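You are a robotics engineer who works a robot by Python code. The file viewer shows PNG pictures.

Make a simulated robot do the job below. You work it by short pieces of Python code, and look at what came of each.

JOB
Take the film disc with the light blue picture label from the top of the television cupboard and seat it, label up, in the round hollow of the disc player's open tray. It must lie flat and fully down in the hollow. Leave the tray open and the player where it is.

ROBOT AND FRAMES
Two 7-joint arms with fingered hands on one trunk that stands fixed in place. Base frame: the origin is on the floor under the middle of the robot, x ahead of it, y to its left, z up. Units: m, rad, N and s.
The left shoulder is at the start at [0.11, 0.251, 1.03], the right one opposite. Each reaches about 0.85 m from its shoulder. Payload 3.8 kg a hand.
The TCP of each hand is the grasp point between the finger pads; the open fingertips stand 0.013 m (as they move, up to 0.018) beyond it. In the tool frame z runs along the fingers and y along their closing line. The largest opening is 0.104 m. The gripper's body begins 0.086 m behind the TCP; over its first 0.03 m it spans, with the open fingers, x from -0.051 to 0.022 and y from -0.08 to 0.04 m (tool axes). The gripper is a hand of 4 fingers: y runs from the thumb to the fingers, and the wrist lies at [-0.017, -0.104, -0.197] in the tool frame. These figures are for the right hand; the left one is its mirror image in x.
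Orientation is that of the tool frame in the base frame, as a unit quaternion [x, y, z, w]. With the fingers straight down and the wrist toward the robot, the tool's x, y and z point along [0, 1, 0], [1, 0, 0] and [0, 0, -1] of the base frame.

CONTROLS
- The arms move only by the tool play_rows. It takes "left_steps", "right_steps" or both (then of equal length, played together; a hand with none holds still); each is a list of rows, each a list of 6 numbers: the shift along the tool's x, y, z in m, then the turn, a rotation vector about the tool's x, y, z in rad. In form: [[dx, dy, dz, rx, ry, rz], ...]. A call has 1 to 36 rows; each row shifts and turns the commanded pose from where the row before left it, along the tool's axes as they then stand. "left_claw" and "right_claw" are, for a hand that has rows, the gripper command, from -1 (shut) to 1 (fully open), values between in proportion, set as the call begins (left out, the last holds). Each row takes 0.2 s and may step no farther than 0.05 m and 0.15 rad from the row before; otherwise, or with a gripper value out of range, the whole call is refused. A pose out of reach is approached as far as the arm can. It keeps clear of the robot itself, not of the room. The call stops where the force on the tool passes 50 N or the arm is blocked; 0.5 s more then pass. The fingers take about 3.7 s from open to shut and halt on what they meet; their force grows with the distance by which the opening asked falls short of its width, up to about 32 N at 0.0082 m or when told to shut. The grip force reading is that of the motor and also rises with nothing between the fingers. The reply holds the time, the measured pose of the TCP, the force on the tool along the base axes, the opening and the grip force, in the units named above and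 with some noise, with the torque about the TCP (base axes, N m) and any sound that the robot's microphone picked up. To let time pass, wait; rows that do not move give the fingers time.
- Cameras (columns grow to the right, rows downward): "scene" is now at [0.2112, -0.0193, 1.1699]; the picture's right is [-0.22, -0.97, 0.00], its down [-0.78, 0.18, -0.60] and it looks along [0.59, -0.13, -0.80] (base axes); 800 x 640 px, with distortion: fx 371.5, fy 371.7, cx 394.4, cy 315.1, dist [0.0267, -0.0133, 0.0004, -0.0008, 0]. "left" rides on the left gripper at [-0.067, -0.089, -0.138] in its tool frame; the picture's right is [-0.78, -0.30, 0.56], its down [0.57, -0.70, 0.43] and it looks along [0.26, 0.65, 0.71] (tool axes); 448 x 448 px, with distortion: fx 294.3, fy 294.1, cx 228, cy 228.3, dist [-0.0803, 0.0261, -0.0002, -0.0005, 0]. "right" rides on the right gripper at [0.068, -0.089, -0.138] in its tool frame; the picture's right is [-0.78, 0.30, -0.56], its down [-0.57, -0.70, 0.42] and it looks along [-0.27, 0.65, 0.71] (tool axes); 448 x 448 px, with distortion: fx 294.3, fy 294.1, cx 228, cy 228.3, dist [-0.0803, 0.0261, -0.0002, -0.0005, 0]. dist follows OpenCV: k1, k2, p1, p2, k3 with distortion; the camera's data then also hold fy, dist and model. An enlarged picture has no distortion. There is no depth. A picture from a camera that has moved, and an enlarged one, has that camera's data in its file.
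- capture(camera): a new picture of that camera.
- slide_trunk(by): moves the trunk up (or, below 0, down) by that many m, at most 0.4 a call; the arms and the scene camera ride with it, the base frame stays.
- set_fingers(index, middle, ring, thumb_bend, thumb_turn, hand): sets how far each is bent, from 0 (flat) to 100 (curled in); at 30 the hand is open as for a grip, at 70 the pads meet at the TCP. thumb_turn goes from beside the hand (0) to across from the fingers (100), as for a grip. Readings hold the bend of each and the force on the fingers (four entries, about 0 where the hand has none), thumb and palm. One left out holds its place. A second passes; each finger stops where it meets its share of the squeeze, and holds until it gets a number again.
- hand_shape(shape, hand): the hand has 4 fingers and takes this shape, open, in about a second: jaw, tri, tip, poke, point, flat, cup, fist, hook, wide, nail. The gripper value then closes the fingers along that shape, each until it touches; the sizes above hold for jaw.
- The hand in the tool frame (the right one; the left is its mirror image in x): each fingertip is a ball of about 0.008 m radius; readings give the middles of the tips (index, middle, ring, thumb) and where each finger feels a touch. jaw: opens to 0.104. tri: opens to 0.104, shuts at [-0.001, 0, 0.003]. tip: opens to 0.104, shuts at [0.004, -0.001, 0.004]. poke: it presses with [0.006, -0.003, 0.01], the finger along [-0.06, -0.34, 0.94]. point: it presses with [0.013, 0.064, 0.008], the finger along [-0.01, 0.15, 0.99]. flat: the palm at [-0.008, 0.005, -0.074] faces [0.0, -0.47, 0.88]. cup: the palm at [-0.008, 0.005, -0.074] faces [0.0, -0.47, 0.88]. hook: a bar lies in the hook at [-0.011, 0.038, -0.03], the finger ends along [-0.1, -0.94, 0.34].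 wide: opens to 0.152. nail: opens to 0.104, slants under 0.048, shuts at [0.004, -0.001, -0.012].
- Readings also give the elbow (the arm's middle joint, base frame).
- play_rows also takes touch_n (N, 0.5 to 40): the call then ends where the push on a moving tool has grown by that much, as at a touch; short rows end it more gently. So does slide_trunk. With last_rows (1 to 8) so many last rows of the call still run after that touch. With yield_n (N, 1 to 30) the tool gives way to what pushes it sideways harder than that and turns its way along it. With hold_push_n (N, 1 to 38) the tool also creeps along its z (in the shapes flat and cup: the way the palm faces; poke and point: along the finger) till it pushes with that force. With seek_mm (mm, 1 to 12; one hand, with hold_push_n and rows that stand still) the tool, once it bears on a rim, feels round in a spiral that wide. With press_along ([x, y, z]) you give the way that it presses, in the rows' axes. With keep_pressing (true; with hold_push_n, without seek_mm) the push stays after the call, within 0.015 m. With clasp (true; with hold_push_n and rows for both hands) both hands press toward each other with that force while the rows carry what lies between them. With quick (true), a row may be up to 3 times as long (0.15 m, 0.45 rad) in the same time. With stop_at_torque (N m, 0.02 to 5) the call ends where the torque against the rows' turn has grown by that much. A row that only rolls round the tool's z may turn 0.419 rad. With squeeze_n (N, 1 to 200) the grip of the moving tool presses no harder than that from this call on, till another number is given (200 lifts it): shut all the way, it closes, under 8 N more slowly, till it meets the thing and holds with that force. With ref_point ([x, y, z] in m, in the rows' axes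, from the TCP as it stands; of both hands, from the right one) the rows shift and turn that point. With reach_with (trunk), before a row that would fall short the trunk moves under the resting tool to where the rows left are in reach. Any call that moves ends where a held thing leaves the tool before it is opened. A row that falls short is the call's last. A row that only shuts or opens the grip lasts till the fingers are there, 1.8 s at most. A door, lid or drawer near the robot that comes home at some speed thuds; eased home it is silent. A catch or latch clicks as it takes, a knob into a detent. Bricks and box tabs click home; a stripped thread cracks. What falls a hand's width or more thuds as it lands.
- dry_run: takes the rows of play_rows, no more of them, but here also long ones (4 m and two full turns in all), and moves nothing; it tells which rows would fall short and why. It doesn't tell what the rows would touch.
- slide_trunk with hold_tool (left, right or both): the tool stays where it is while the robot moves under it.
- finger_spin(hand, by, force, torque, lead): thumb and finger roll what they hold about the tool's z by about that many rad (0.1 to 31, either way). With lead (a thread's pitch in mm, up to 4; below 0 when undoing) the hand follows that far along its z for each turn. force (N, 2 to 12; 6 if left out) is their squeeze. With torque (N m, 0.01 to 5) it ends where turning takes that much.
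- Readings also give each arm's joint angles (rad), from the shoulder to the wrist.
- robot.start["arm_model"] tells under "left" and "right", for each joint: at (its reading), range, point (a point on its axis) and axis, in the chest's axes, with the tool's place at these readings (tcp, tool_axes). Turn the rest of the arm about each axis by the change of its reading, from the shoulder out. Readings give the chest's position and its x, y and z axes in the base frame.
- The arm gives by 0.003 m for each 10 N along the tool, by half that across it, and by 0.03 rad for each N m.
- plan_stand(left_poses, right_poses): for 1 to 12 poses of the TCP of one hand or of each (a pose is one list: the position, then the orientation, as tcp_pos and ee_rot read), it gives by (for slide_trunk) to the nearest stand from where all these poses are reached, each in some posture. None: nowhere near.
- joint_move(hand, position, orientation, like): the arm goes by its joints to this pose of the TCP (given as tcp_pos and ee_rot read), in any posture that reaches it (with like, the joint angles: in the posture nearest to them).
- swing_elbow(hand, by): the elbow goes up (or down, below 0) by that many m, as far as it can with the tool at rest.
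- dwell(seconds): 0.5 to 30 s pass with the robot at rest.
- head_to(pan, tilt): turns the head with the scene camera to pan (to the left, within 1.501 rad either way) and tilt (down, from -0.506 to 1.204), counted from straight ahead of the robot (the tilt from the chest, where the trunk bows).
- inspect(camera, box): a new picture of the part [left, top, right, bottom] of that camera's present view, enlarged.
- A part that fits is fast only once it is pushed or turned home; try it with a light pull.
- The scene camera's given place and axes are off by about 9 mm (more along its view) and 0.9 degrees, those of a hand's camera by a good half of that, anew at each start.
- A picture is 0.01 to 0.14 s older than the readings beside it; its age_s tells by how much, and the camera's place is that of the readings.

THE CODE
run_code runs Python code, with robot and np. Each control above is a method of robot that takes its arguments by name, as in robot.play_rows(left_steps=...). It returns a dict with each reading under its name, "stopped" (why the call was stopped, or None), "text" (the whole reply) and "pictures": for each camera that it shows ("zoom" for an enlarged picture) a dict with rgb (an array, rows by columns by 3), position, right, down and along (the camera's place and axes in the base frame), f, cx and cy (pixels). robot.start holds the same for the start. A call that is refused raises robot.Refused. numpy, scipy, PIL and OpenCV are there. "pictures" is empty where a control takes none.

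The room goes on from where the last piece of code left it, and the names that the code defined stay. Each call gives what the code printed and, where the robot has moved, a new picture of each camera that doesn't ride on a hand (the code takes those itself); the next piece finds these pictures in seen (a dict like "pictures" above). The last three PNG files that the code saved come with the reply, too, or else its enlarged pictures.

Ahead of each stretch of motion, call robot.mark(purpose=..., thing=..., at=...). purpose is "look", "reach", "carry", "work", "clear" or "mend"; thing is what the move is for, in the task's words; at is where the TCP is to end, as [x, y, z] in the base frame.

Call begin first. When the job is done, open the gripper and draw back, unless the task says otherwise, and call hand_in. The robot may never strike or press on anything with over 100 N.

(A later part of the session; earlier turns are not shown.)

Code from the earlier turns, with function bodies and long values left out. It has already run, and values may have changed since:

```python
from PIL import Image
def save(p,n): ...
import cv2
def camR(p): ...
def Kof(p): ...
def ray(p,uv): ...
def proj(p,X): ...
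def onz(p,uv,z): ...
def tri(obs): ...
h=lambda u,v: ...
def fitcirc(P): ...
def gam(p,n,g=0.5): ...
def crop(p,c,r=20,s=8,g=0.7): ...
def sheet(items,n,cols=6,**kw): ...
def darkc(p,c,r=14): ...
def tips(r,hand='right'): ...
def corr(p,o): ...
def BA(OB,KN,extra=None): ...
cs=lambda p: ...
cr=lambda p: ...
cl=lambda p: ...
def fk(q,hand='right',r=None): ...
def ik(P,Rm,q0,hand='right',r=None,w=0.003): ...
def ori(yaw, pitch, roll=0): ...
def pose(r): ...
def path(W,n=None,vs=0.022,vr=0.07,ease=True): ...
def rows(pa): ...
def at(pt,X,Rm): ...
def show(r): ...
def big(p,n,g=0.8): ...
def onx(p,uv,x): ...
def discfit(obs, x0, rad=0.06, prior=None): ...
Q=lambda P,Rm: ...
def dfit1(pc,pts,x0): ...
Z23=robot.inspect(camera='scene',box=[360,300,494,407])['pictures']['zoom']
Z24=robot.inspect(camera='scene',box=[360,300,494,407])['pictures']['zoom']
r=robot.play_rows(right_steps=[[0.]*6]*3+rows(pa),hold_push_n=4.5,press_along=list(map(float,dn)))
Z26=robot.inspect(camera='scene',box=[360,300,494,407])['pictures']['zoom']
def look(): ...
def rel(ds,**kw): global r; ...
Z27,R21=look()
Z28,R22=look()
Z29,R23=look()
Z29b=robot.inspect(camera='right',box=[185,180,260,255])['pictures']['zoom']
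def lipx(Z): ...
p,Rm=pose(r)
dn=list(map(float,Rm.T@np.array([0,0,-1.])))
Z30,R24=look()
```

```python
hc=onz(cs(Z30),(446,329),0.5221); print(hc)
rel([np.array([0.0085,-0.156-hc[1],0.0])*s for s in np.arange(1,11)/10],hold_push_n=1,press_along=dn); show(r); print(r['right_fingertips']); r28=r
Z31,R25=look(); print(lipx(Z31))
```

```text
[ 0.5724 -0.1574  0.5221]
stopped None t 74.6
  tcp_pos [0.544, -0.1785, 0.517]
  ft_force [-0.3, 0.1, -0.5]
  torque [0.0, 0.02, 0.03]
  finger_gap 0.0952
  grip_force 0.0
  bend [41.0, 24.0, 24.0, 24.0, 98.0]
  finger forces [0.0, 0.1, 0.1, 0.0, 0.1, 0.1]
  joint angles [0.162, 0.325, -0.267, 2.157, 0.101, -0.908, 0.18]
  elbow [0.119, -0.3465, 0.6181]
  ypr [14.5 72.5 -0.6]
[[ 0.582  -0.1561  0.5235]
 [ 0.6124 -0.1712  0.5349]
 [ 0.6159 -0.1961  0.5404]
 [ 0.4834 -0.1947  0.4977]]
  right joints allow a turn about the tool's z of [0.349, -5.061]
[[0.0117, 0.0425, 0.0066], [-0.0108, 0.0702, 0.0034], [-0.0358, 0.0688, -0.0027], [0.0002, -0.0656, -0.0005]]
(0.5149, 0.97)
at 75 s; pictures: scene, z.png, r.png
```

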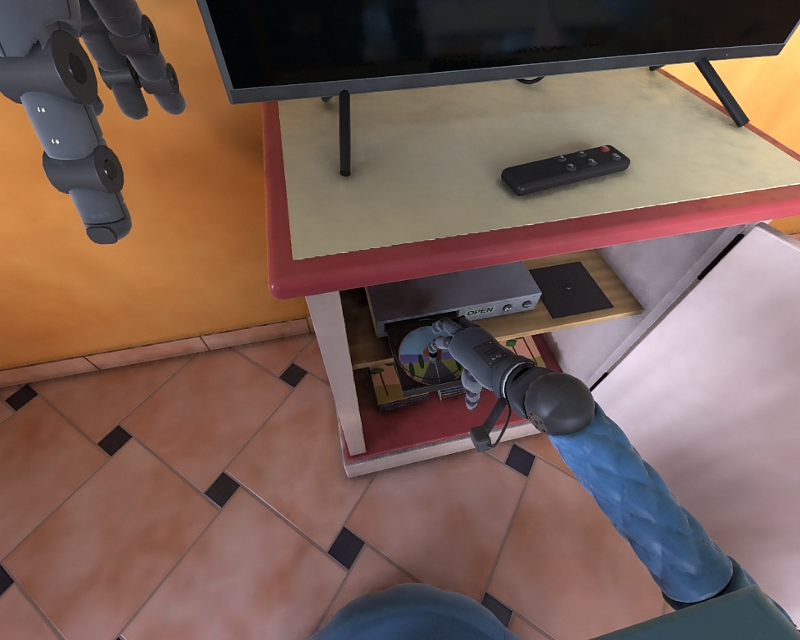

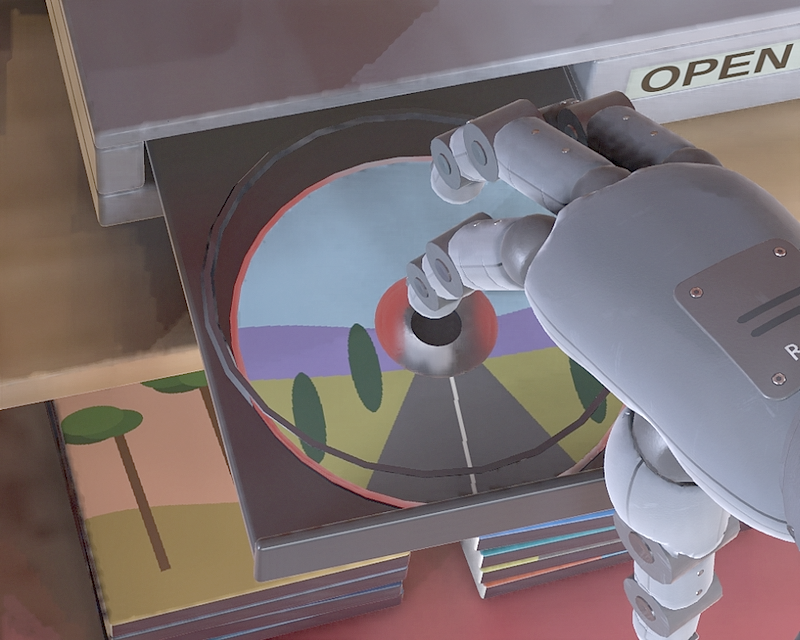

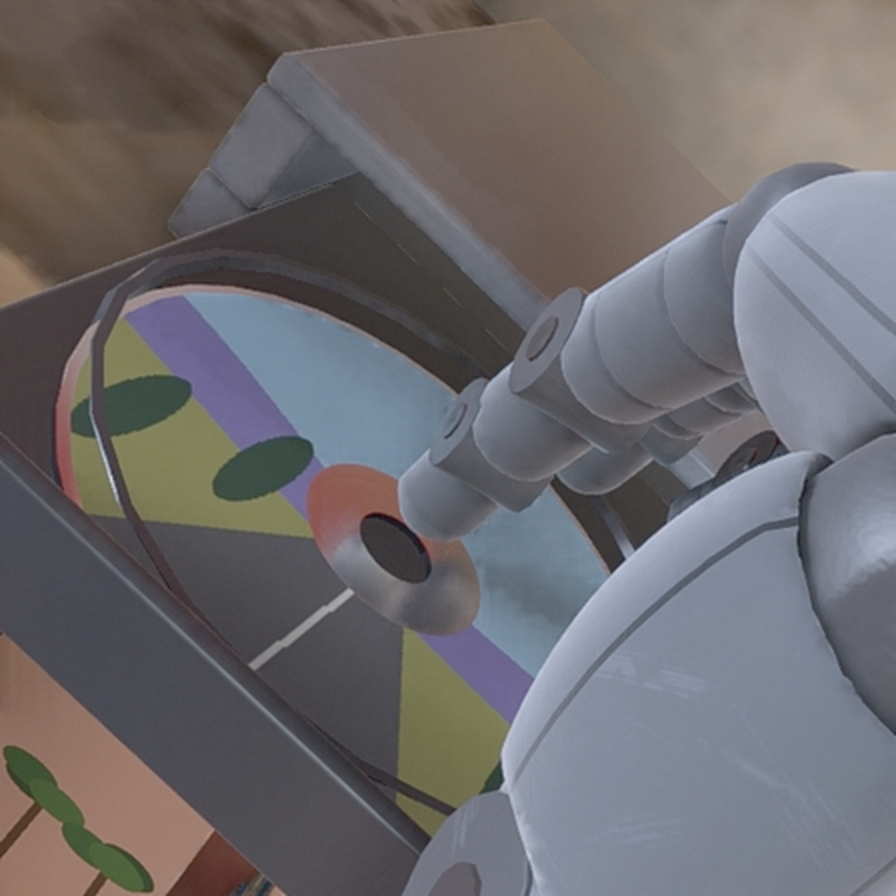

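```python
d13=[(231,322),(243,260),(284,205),(345,169),(410,157),(262,419),(305,462),(360,493)]
e13=[h(*a) for a in [(55,430),(68,355),(130,295),(200,285),(280,298),(360,330),(430,372)]]
print(discfit([(cs(Z31),d13),(cr(R25),e13)],[.58,-.156,.515,0,0]))
print('hole',tri([(cs(Z31),(436,326)),(cr(R25),h(396,548))]))
rS=[(208,285),(218,228),(262,168),(322,134),(400,115),(465,121),(222,360),(262,411),(320,451),(400,471),(470,470),(540,449),(592,412)]
rR=[h(*a) for a in [(97,400),(103,320),(135,275),(200,255),(270,262),(340,283),(400,316),(118,500),(160,570),(420,797)]]
for rad in (.062,.0627,.0635): print(discfit([(cs(Z31),rS),(cr(R25),rR)],[.59,-.156,.515,0,0],rad=rad))
a=robot.inspect(camera='right',box=[130,155,220,245])['pictures']['zoom'];big(a,'rz.png',0.5)
print(r['text'][-500:])
```

```text
(array([ 0.5792, -0.157 ,  0.5145, -0.0184,  0.0111]), np.float64(0.6486892935917707))
hole (array([ 0.5792, -0.1575,  0.513 ]), [0.0003, 0.0003])
(array([ 0.5932, -0.1556,  0.5134, -0.0035, -0.0041]), np.float64(1.400584402782267))
(array([ 0.5935, -0.1561,  0.5132, -0.0023,  0.0088]), np.float64(1.3045824543446725))
(array([ 0.5938, -0.1567,  0.5129, -0.0014,  0.0231]), np.float64(1.5430909299326856))
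ingertips: [[0.0117, 0.0425, 0.0066], [-0.0108, 0.0702, 0.0034], [-0.0358, 0.0688, -0.0027], [0.0002, -0.0656, -0.0005]]
right_joint angles: [0.162, 0.325, -0.267, 2.157, 0.101, -0.908, 0.18]
right_elbow: [0.119, -0.3465, 0.6181]
right joints allow a turn about the tool's z of: [0.349, -5.061]
trunk travel left (down, up): [-0.084, 0.672]
chest position: [0.1403, 0.0009, 0.9328]
chest axes: [[0.9307, 0.0001, -0.3657], [0.0, 1.0, 0.0002], [0.3657, -0.0002, 0.9307]]
head pan, tilt: [-0.223, 0.918]
at 75 s; pictures: rz.png
```

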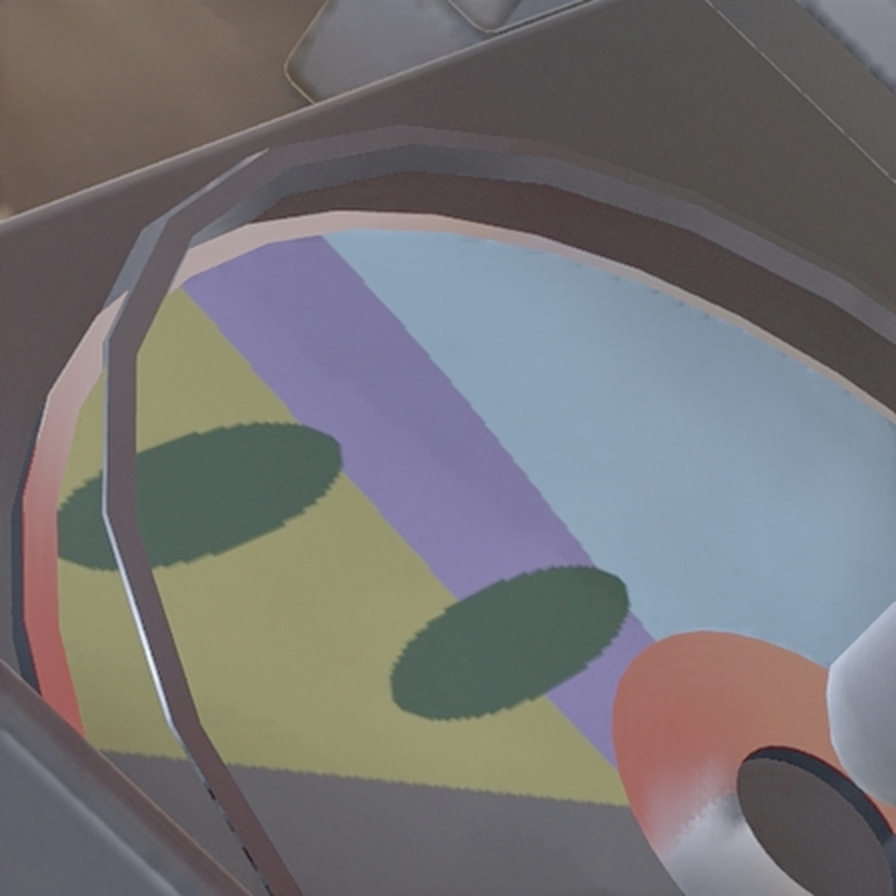

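```python
p,Rm=pose(r)
robot.mark(purpose='work',thing='film disc with the light blue picture label',at=list(map(float,p+[0.0165,0.0005,-0.006])))
r=robot.set_fingers(thumb_bend=8,hand='right'); print(tips(r),r['right_bend'])
i0=tips(r)[0]; d=np.array([0.5842,-0.1575,0.5183])-i0; print(d)
rel([d*np.array(s) for s in ((.5,.5,.3),(.9,.9,.62),(1,1,.85),(1,1,1))]); show(r)
rel([(0,0,0)]*4,hold_push_n=1,press_along=dn); show(r); r29=r
if r['right_finger forces'][0]>0.4:
    rel([np.array([0.007,0.0005,0.0])*s for s in np.arange(1,10)/9],hold_push_n=1,press_along=dn); show(r); print(r['right_fingertips']); r30=r
Z32,R26=look(); print(lipx(Z32))
```

```text
[[ 0.582  -0.1563  0.5234]
 [ 0.6124 -0.1714  0.5348]
 [ 0.6159 -0.1963  0.5403]
 [ 0.4783 -0.1978  0.4988]] [41.0, 24.0, 24.0, 19.0, 98.0]
[ 0.0022 -0.0012 -0.0051]
stopped None t 76.8
  tcp_pos [0.5468, -0.1798, 0.513]
  ft_force [-0.8, 0.0, 0.0]
  torque [0.02, -0.07, -0.02]
  finger_gap 0.1
  grip_force 0.1
  bend [41.0, 24.0, 24.0, 19.0, 98.0]
  finger forces [0.7, 0.1, 0.0, 0.0, 0.0, 0.0]
  joint angles [0.168, 0.325, -0.269, 2.138, 0.103, -0.892, 0.178]
  elbow [0.1197, -0.3463, 0.617]
  ypr [14.5 72.5 -0.6]
[[ 0.5848 -0.1574  0.5195]
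 [ 0.6152 -0.1725  0.5309]
 [ 0.6187 -0.1974  0.5364]
 [ 0.4808 -0.1987  0.4947]]
  right_touch [[0.0113, 0.041, 0.013], None, None, None]
  right joints allow a turn about the tool's z of [0.349, -5.061]
stopped None t 77.8
  tcp_pos [0.5467, -0.1797, 0.5129]
  ft_force [-0.2, 0.7, 0.8]
  torque [0.01, -0.03, 0.02]
  finger_gap 0.1018
  grip_force 0.3
  bend [41.0, 24.0, 24.0, 15.0, 98.0]
  finger forces [0.8, 0.0, 0.0, 0.0, 0.0, 0.0]
  joint angles [0.166, 0.325, -0.269, 2.138, 0.103, -0.892, 0.178]
  elbow [0.1197, -0.3463, 0.617]
  ypr [14.4 72.3 -0.7]
[[ 0.5847 -0.1574  0.5195]
 [ 0.6151 -0.1725  0.531 ]
 [ 0.6185 -0.1974  0.5365]
 [ 0.4787 -0.1986  0.4945]]
  left_mean force [0.14, -0.17, 0.29]
  right_mean force [0.13, -0.15, 0.92]
  right_touch [[0.0107, 0.0414, 0.013], None, None, None]
  right joints allow a turn about the tool's z of [0.349, -5.061]
stopped None t 79.9
  tcp_pos [0.5529, -0.1773, 0.5128]
  ft_force [-0.5, 0.0, 1.8]
  torque [0.05, -0.04, -0.04]
  finger_gap 0.1023
  grip_force 0.7
  bend [41.0, 24.0, 24.0, 12.0, 98.0]
  finger forces [1.2, 0.0, 0.0, 0.0, 0.0, 0.0]
  joint angles [0.188, 0.319, -0.272, 2.119, 0.106, -0.894, 0.176]
  elbow [0.1265, -0.3433, 0.6203]
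  ypr [14.4 72.3 -0.7]
[[ 0.5909 -0.1549  0.5194]
 [ 0.6213 -0.17    0.5309]
 [ 0.6247 -0.1949  0.5364]
 [ 0.4841 -0.1964  0.4955]]
  right_touch [[0.0112, 0.0408, 0.0127], None, None, None]
  right joints allow a turn about the tool's z of [0.349, -5.061]
[[0.0117, 0.0425, 0.0066], [-0.0108, 0.0702, 0.0034], [-0.0358, 0.0688, -0.0027], [-0.0005, -0.0733, -0.0052]]
(0.5149, 0.92)
at 80 s; pictures: scene, z.png, r.png
```

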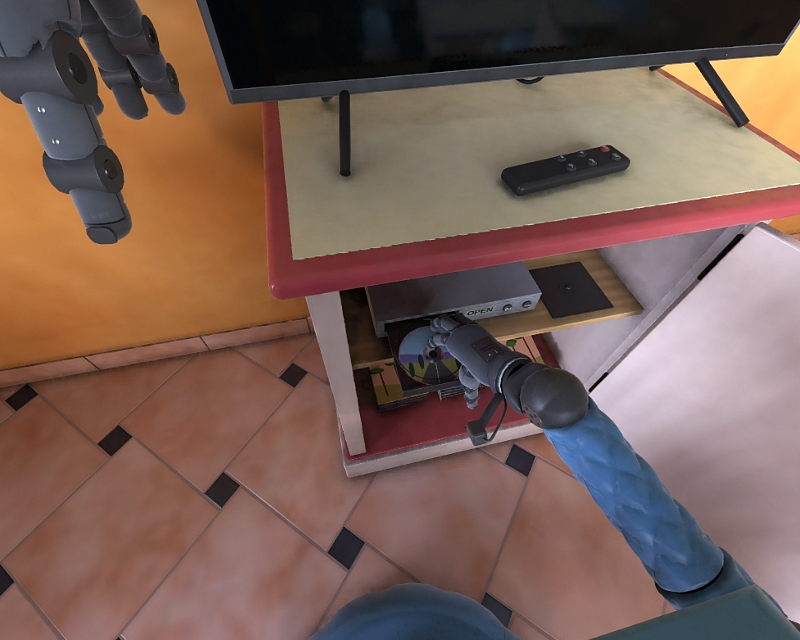

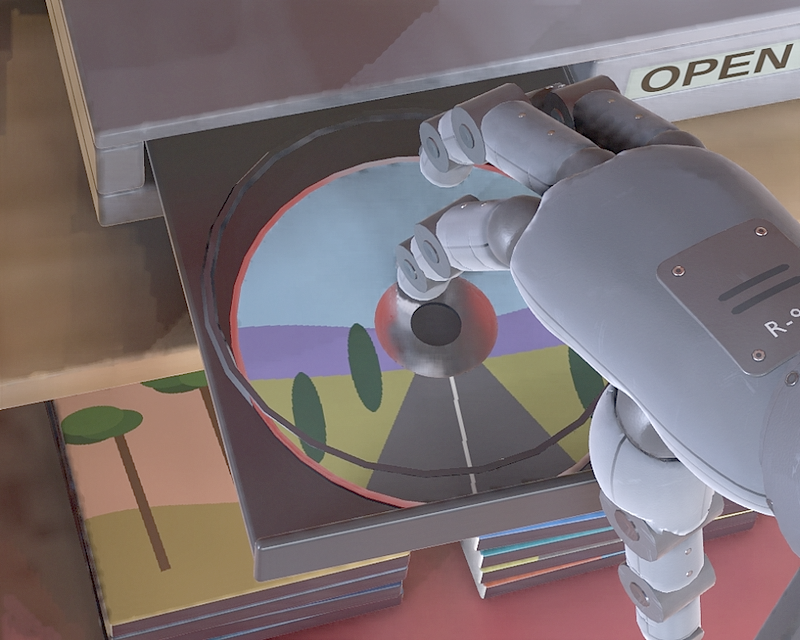

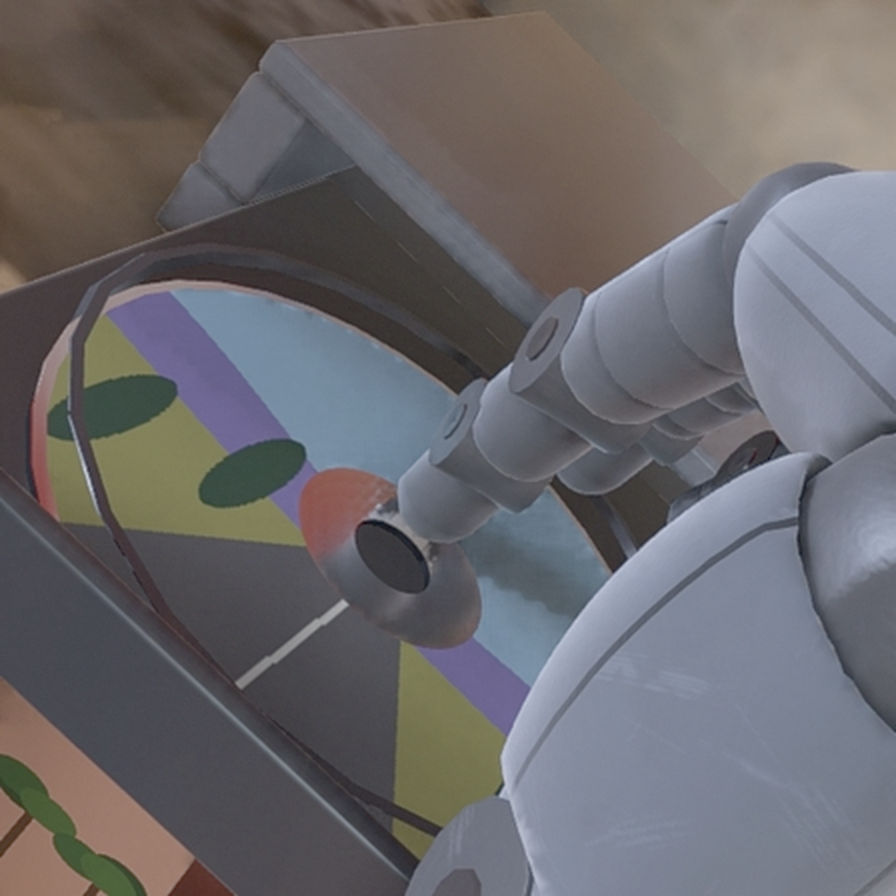

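```python
p,Rm=pose(r)
robot.mark(purpose='mend',thing='film disc with the light blue picture label',at=list(map(float,p+[-0.0105,-0.002,-0.001])))
rel([(0,0,.002),(-.003,-.0005,.0032),(-.0075,-.0014,.003),(-.0102,-.002,.0012),(-.0105,-.002,-.0004)]); show(r)
rel([(0,0,0)]*3,hold_push_n=1,press_along=dn); show(r); r31=r
Z33,R27=look(); print(lipx(Z33))
a=robot.inspect(camera='right',box=[185,180,260,255])['pictures']['zoom'];big(a,'rz.png',0.6)
```

```text
stopped None t 81.3
  tcp_pos [0.5426, -0.181, 0.512]
  ft_force [-0.2, -0.3, 0.0]
  torque [0.01, 0.05, -0.03]
  finger_gap 0.1026
  grip_force 0.3
  bend [41.0, 24.0, 24.0, 11.0, 98.0]
  finger forces [0.1, 0.0, 0.0, 0.1, 0.0, 0.0]
  joint angles [0.152, 0.33, -0.264, 2.149, 0.105, -0.888, 0.18]
  elbow [0.1151, -0.3457, 0.6228]
  ypr [14.2 72.4 -0.9]
[[ 0.5806 -0.1587  0.5185]
 [ 0.611  -0.1738  0.5301]
 [ 0.6144 -0.1987  0.5356]
 [ 0.4729 -0.2007  0.4944]]
  right joints allow a turn about the tool's z of [0.349, -5.061]
stopped None t 82.1
  tcp_pos [0.5423, -0.1806, 0.5119]
  ft_force [0.0, 0.9, -0.3]
  torque [-0.01, -0.04, -0.05]
  finger_gap 0.1031
  grip_force 0.1
  bend [41.0, 24.0, 24.0, 11.0, 98.0]
  finger forces [0.2, 0.1, 0.0, 0.1, 0.1, 0.0]
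  joint angles [0.152, 0.33, -0.264, 2.149, 0.103, -0.887, 0.18]
  elbow [0.1151, -0.3457, 0.6228]
  ypr [14.5 72.5 -0.6]
[[ 0.5803 -0.1582  0.5184]
 [ 0.6107 -0.1733  0.5298]
 [ 0.6142 -0.1982  0.5353]
 [ 0.4726 -0.2004  0.4944]]
  left_mean force [0.07, -0.43, -0.03]
  right_mean force [0.51, 0.13, 0.01]
  right joints allow a turn about the tool's z of [0.349, -5.061]
(0.5149, 0.91)
at 82 s; pictures: scene, z.png, r.png, rz.png
```

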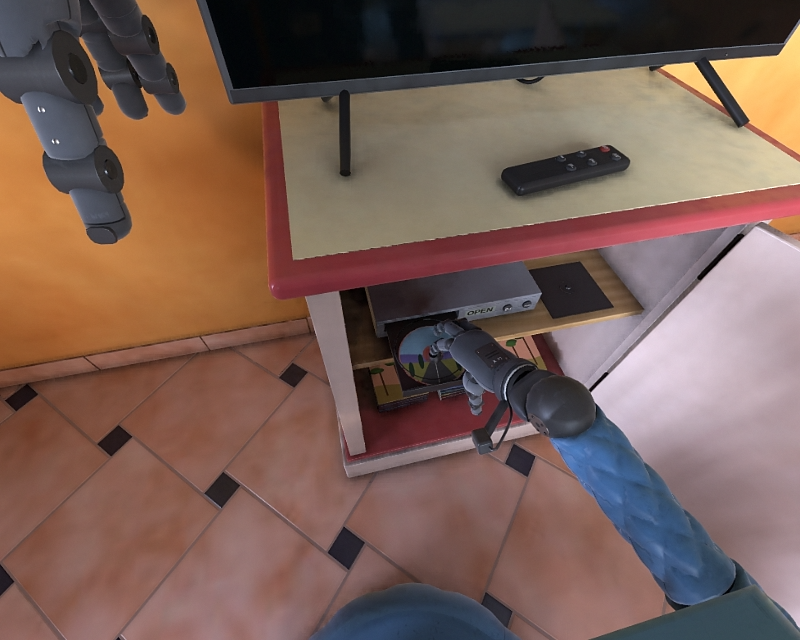

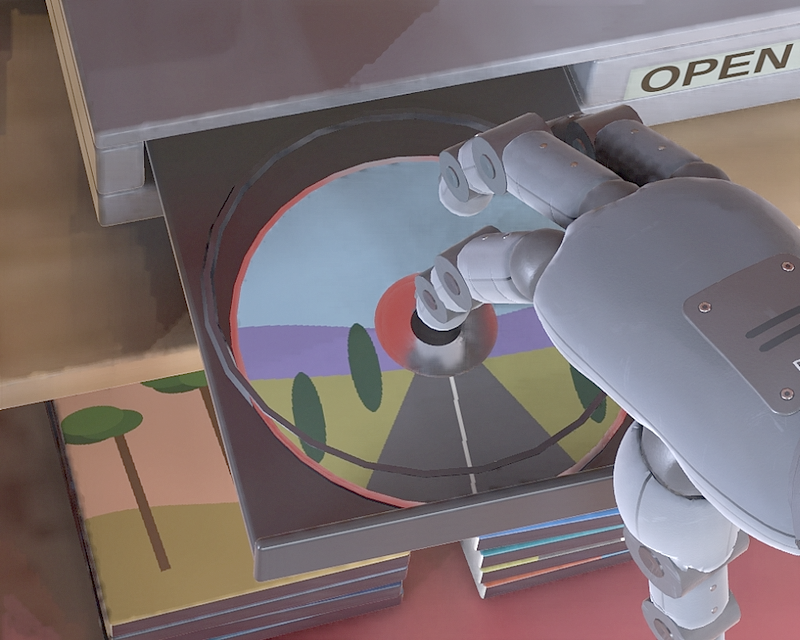

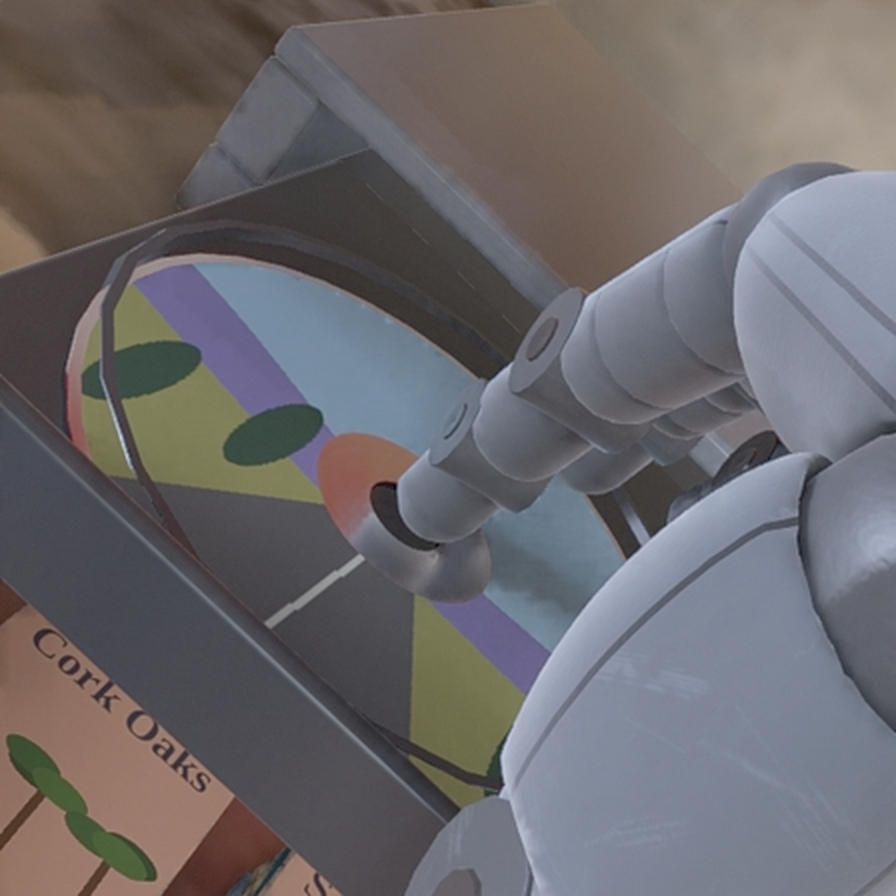

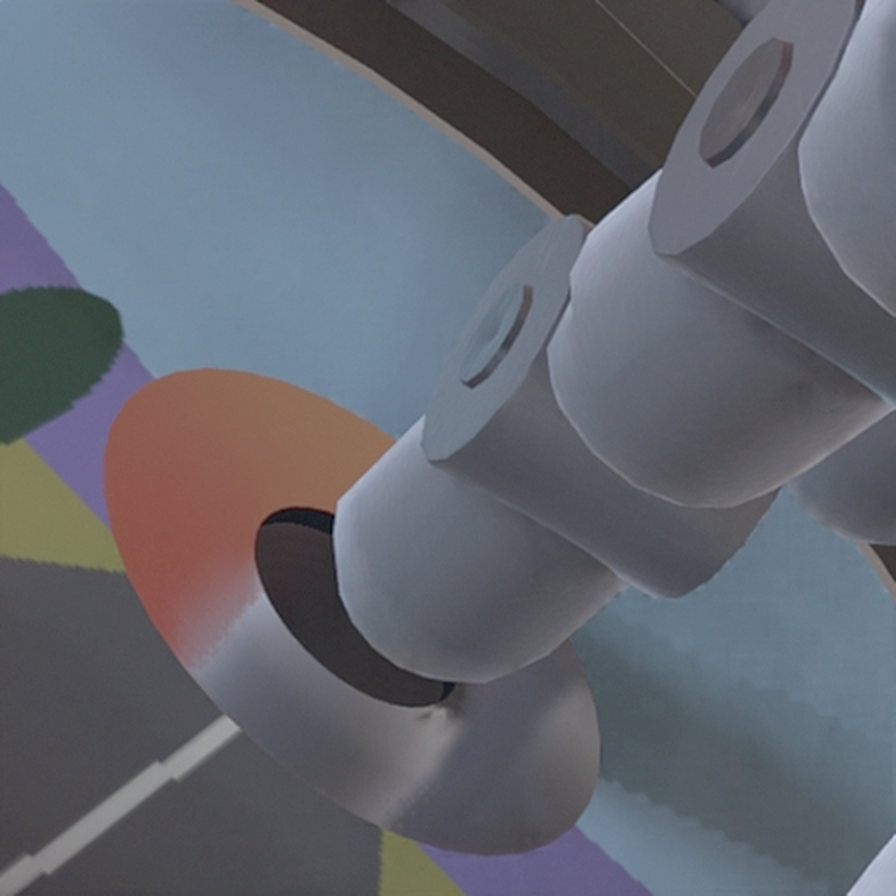

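```python
p,Rm=pose(r)
robot.mark(purpose='work',thing='film disc with the light blue picture label',at=list(map(float,p+[0.016,0.001,0])))
rel([(0,0,-0.0002)]+[np.array([0.0065,0.0,0.0])*s+[0,0,-0.0002] for s in np.arange(1,9)/8]+[(0.0065,0,-0.0002)]*2,hold_push_n=1.2,press_along=dn); show(r); print(r['right_fingertips']); r32=r
Z34,R28=look(); print(lipx(Z34))
```

```text
stopped None t 84.5
  tcp_pos [0.5483, -0.1814, 0.5114]
  ft_force [-0.1, 0.2, 0.8]
  torque [0.04, -0.04, -0.02]
  finger_gap 0.1035
  grip_force 0.8
  bend [41.0, 24.0, 24.0, 10.0, 98.0]
  finger forces [1.3, 0.1, 0.0, 0.0, 0.0, 0.0]
  joint angles [0.169, 0.328, -0.265, 2.131, 0.11, -0.885, 0.176]
  elbow [0.1214, -0.3461, 0.6188]
  ypr [14.4 72.3 -0.7]
[[ 0.5863 -0.159   0.518 ]
 [ 0.6167 -0.1741  0.5295]
 [ 0.6201 -0.199   0.535 ]
 [ 0.4786 -0.2012  0.4937]]
  left_mean force [-0.04, -0.2, -0.16]
  right_mean force [-0.63, 0.1, 1.56]
  right_touch [[0.0107, 0.0445, 0.0123], None, None, None]
  right joints allow a turn about the tool's z of [0.349, -5.061]
[[0.0117, 0.0425, 0.0066], [-0.0108, 0.0702, 0.0034], [-0.0358, 0.0688, -0.0027], [-0.0009, -0.0744, -0.0051]]
(0.5155, 0.95)
at 85 s; pictures: scene, z.png, r.png
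```

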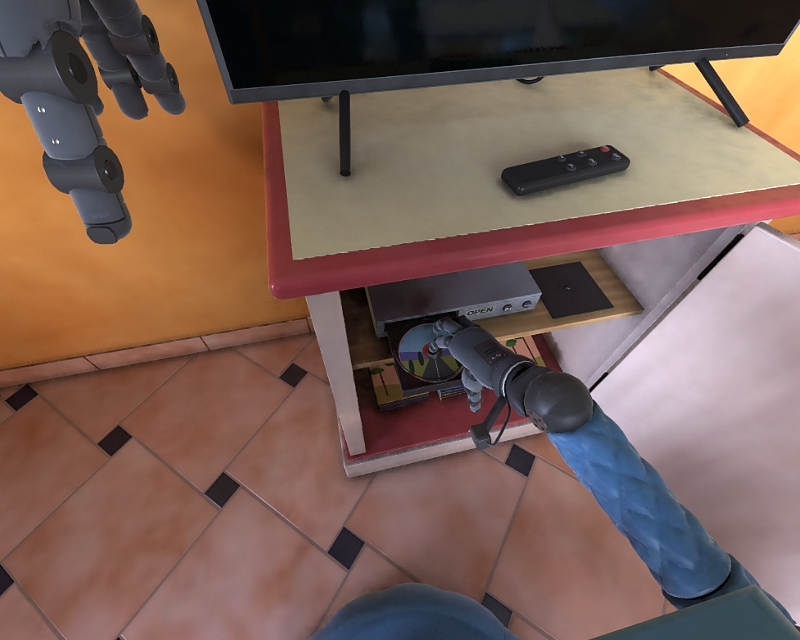

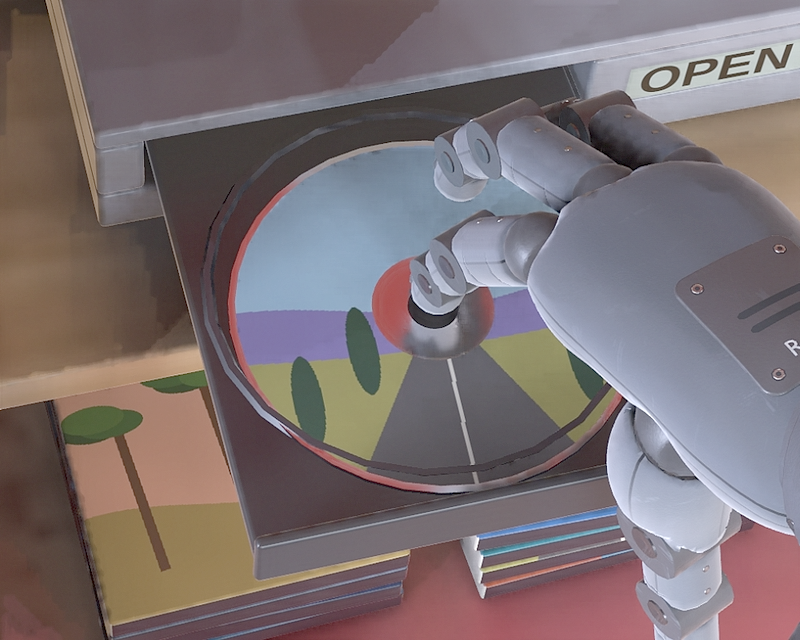

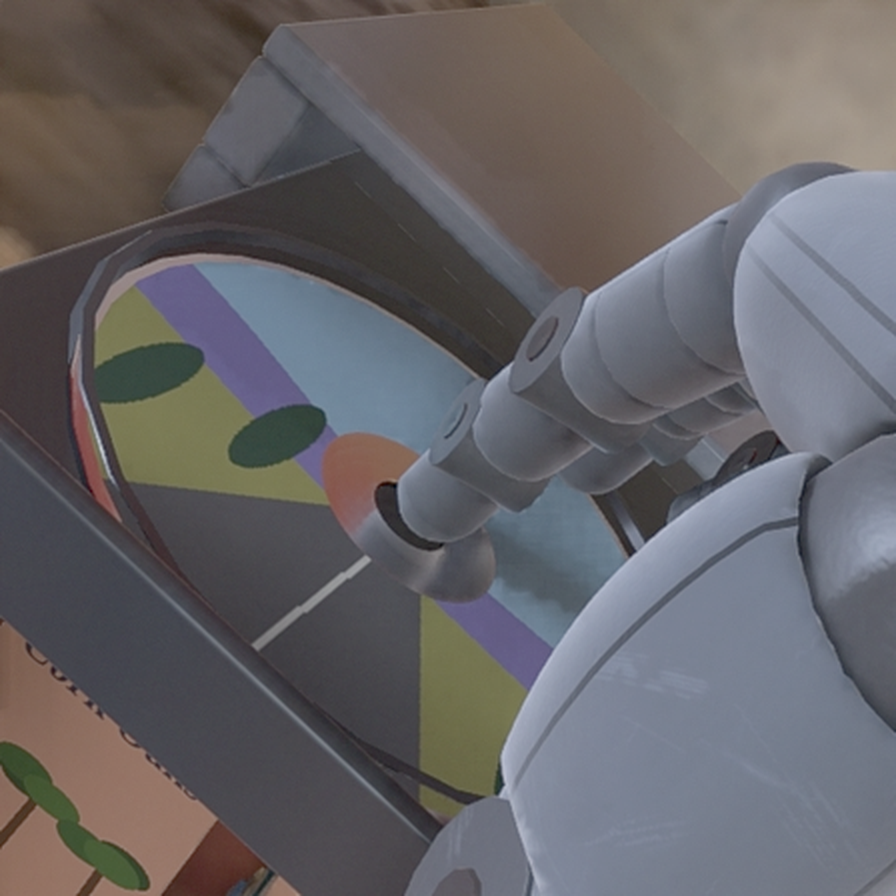

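```python
ZR=0.5137
rc,rr,e=fitcirc(onz(cs(Z31),rS,ZR)); rc=rc+[lipx(Z34)[0]-lipx(Z31)[0],0]
hc=onz(cs(Z34),(433,307),ZR-0.0004); d=rc-hc[:2]; print(rc,rr,hc,d)
d=np.array([d[0]-0.0004,d[1]*0.8,0.0001])
rel([d*s for s in np.arange(1,11)/10],hold_push_n=1.0,press_along=dn); show(r); print(r['right_fingertips']); r33=r
Z35,R29=look(); print(lipx(Z35))
```

```text
[ 0.5938 -0.1558] 0.06227068598549876 [ 0.5853 -0.1582  0.5133] [0.0085 0.0023]
stopped None t 86.7
  tcp_pos [0.5553, -0.1783, 0.5117]
  ft_force [-0.8, -0.1, 0.6]
  torque [0.02, -0.02, 0.01]
  finger_gap 0.1036
  grip_force 0.6
  bend [41.0, 24.0, 24.0, 9.0, 98.0]
  finger forces [1.0, 0.0, 0.0, 0.1, 0.0, 0.0]
  joint angles [0.197, 0.319, -0.272, 2.11, 0.112, -0.892, 0.175]
  elbow [0.1309, -0.3407, 0.6192]
  ypr [14.4 72.3 -0.7]
[[ 0.5933 -0.1559  0.5183]
 [ 0.6237 -0.171   0.5298]
 [ 0.6271 -0.1959  0.5353]
 [ 0.4856 -0.1981  0.494 ]]
  right_touch [[0.0101, 0.0452, 0.0132], None, None, None]
  right joints allow a turn about the tool's z of [0.349, -4.887]
[[0.0117, 0.0425, 0.0066], [-0.0108, 0.0702, 0.0034], [-0.0358, 0.0688, -0.0027], [-0.0009, -0.0744, -0.0051]]
(0.5167, 0.9)
at 87 s; pictures: scene, z.png, r.png
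```

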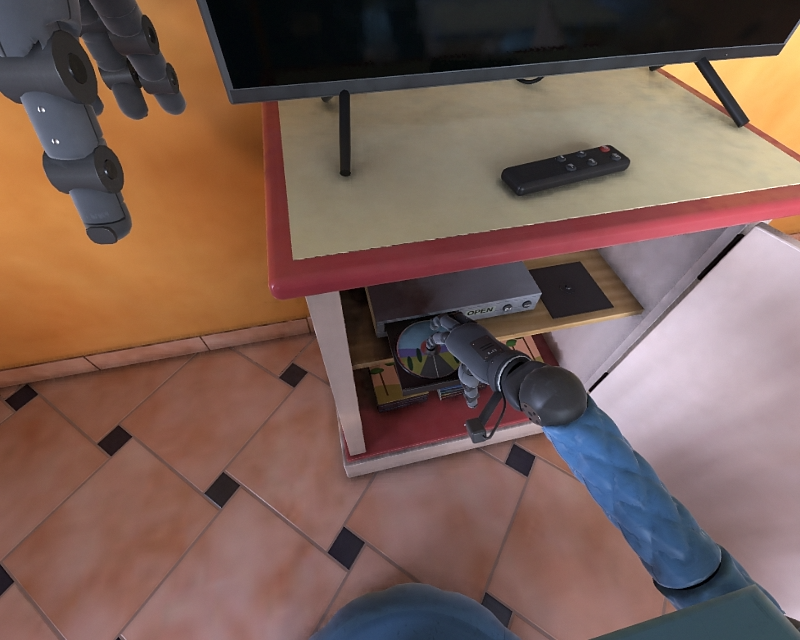

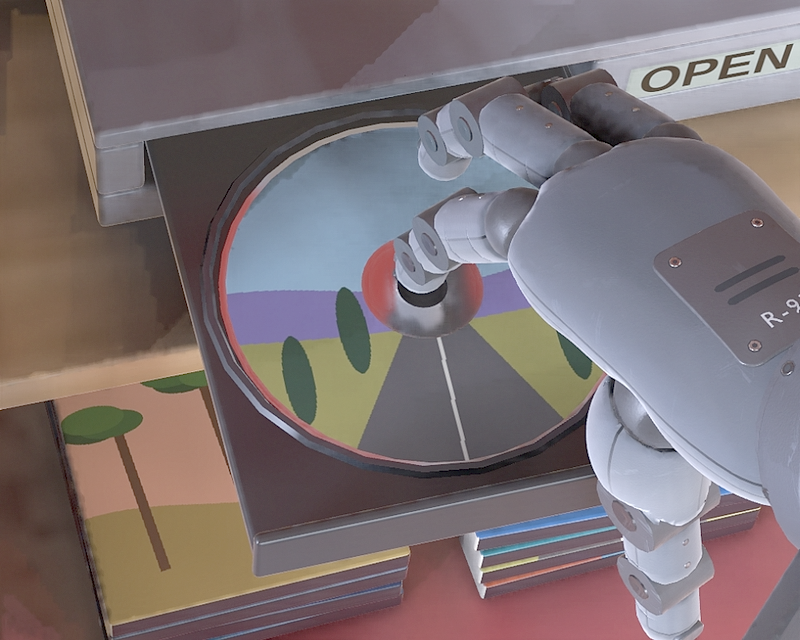

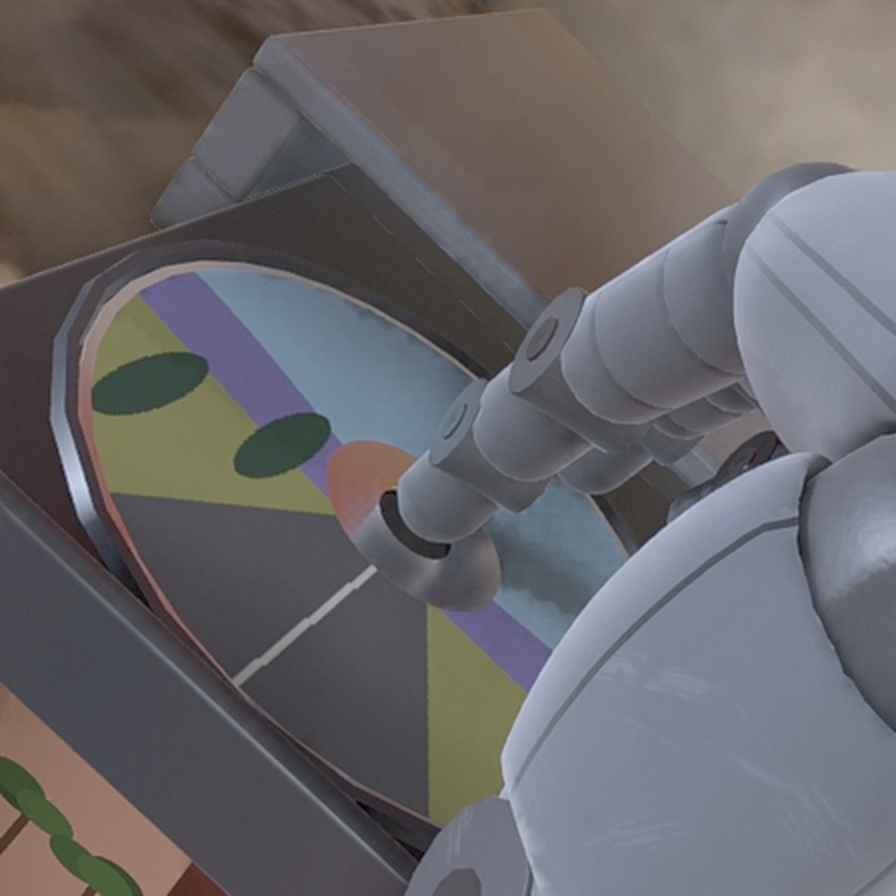

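```python
def ortho(pc,c,z,half=0.075,n=750,g=0.55):
    u=(np.arange(n)+.5)/n*2-1; Y,X=np.meshgrid(-u*half+c[1],-u*half+c[0])
    P=np.c_[X.ravel(),Y.ravel(),np.full(n*n,z)]; cc=(P-pc['position'])@camR(pc)
    mx=(cc[:,0]/cc[:,2]*pc['f']+pc['cx']).reshape(n,n).astype(np.float32);my=(cc[:,1]/cc[:,2]*pc['f']+pc['cy']).reshape(n,n).astype(np.float32)
    return (255*(cv2.remap(pc['rgb'],mx,my,cv2.INTER_CUBIC)/255.)**g).astype(np.uint8)
rS2=[(207,280),(217,223),(260,164),(320,130),(395,112),(221,355),(261,406),(319,447),(398,466),(468,465),(538,444),(588,408)]
rc,rr,e=fitcirc(onz(cs(Z35),rS2,ZR)); hc=onz(cs(Z35),(422,286.5),ZR-0.0004); print(rc,rr,hc,rc-hc[:2])
d14=[(218,283),(230,226),(270,172),(330,137),(395,123),(235,350),(280,402)]
print(fitcirc(onz(cs(Z35),d14,ZR-0.0004)))
Image.fromarray(ortho(cs(Z35),rc,ZR)).save('o.png')
a=robot.inspect(camera='right',box=[130,155,230,255])['pictures']['zoom'];big(a,'rz.png',0.5)
```

```text
[ 0.5946 -0.1555] 0.06201215390269429 [ 0.5929 -0.157   0.5133] [0.0018 0.0015]
(array([ 0.595 , -0.1553]), np.float64(0.05781067437342631), np.float64(0.0003316540890230084))
at 87 s; pictures: o.png, rz.png
```

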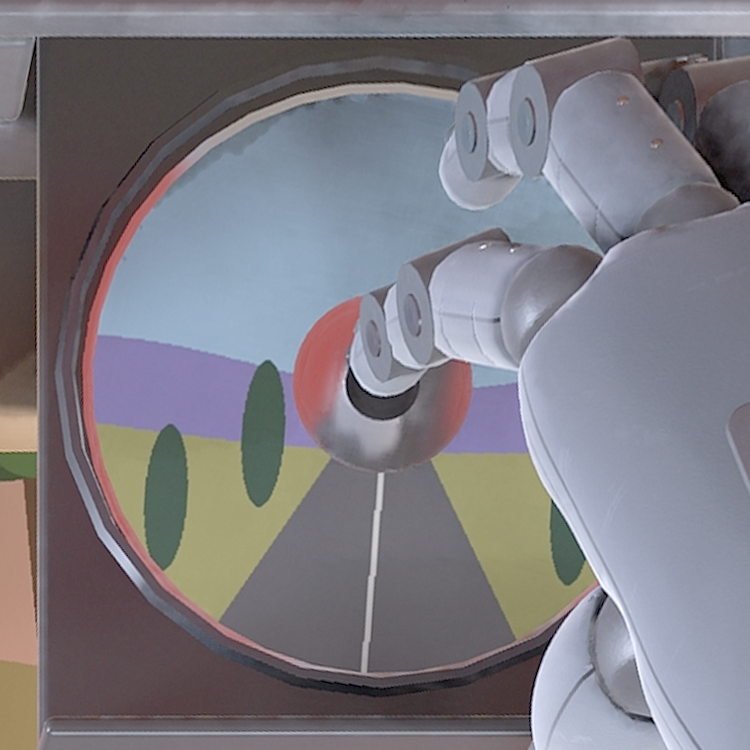

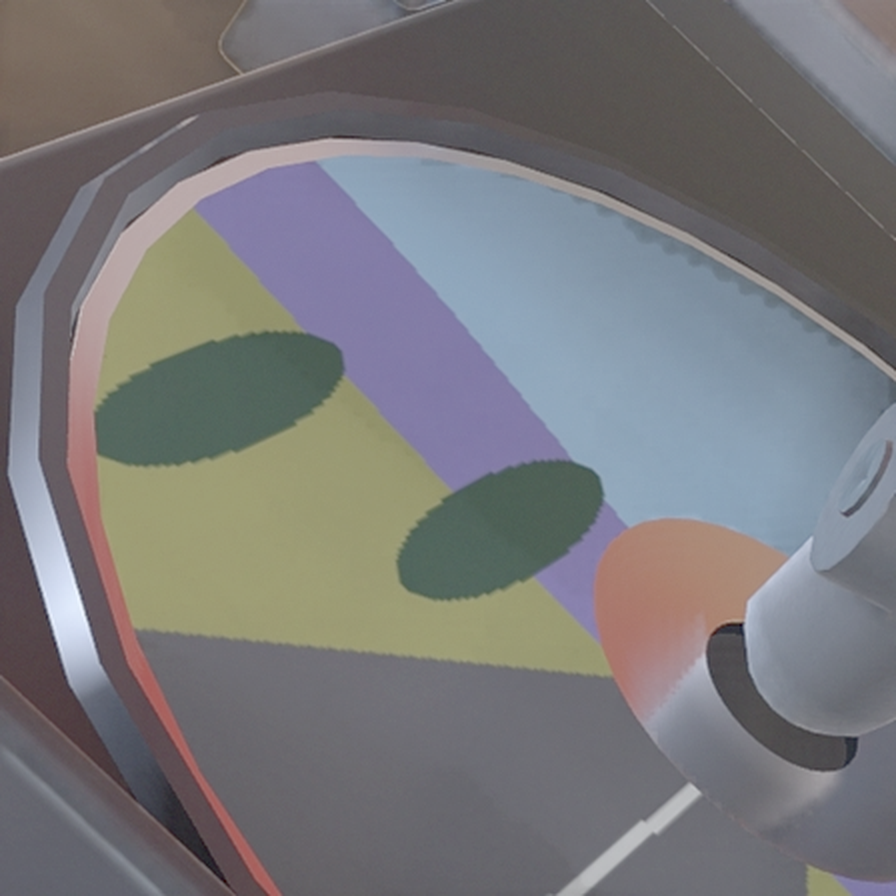

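```python
rel([np.array([0.0021,0.0014,0])*s for s in (0.33,0.67,1,1)],hold_push_n=1.0,press_along=dn); show(r); r34=r
Z36,R30=look(); lx=lipx(Z36); print(lx)
Image.fromarray(ortho(cs(Z36),[0.5953+lx[0]-0.5167,-0.1554],ZR)).save('o.png')
```

```text
stopped None t 87.8
  tcp_pos [0.5576, -0.1779, 0.511]
  ft_force [-0.1, -0.4, 1.1]
  torque [0.03, -0.03, 0.0]
  finger_gap 0.1036
  grip_force 0.7
  bend [41.0, 24.0, 24.0, 9.0, 98.0]
  finger forces [1.4, 0.1, 0.1, 0.1, 0.1, 0.0]
  joint angles [0.202, 0.316, -0.276, 2.103, 0.11, -0.892, 0.175]
  elbow [0.1354, -0.3402, 0.6153]
  ypr [14.4 72.3 -0.7]
[[ 0.5956 -0.1556  0.5176]
 [ 0.626  -0.1707  0.5291]
 [ 0.6294 -0.1956  0.5346]
 [ 0.4879 -0.1976  0.4932]]
  right_touch [[0.0123, 0.045, 0.0132], None, None, None]
  right joints allow a turn about the tool's z of [0.349, -4.887]
(0.5167, 0.95)
at 88 s; pictures: scene, z.png, r.png, o.png
```

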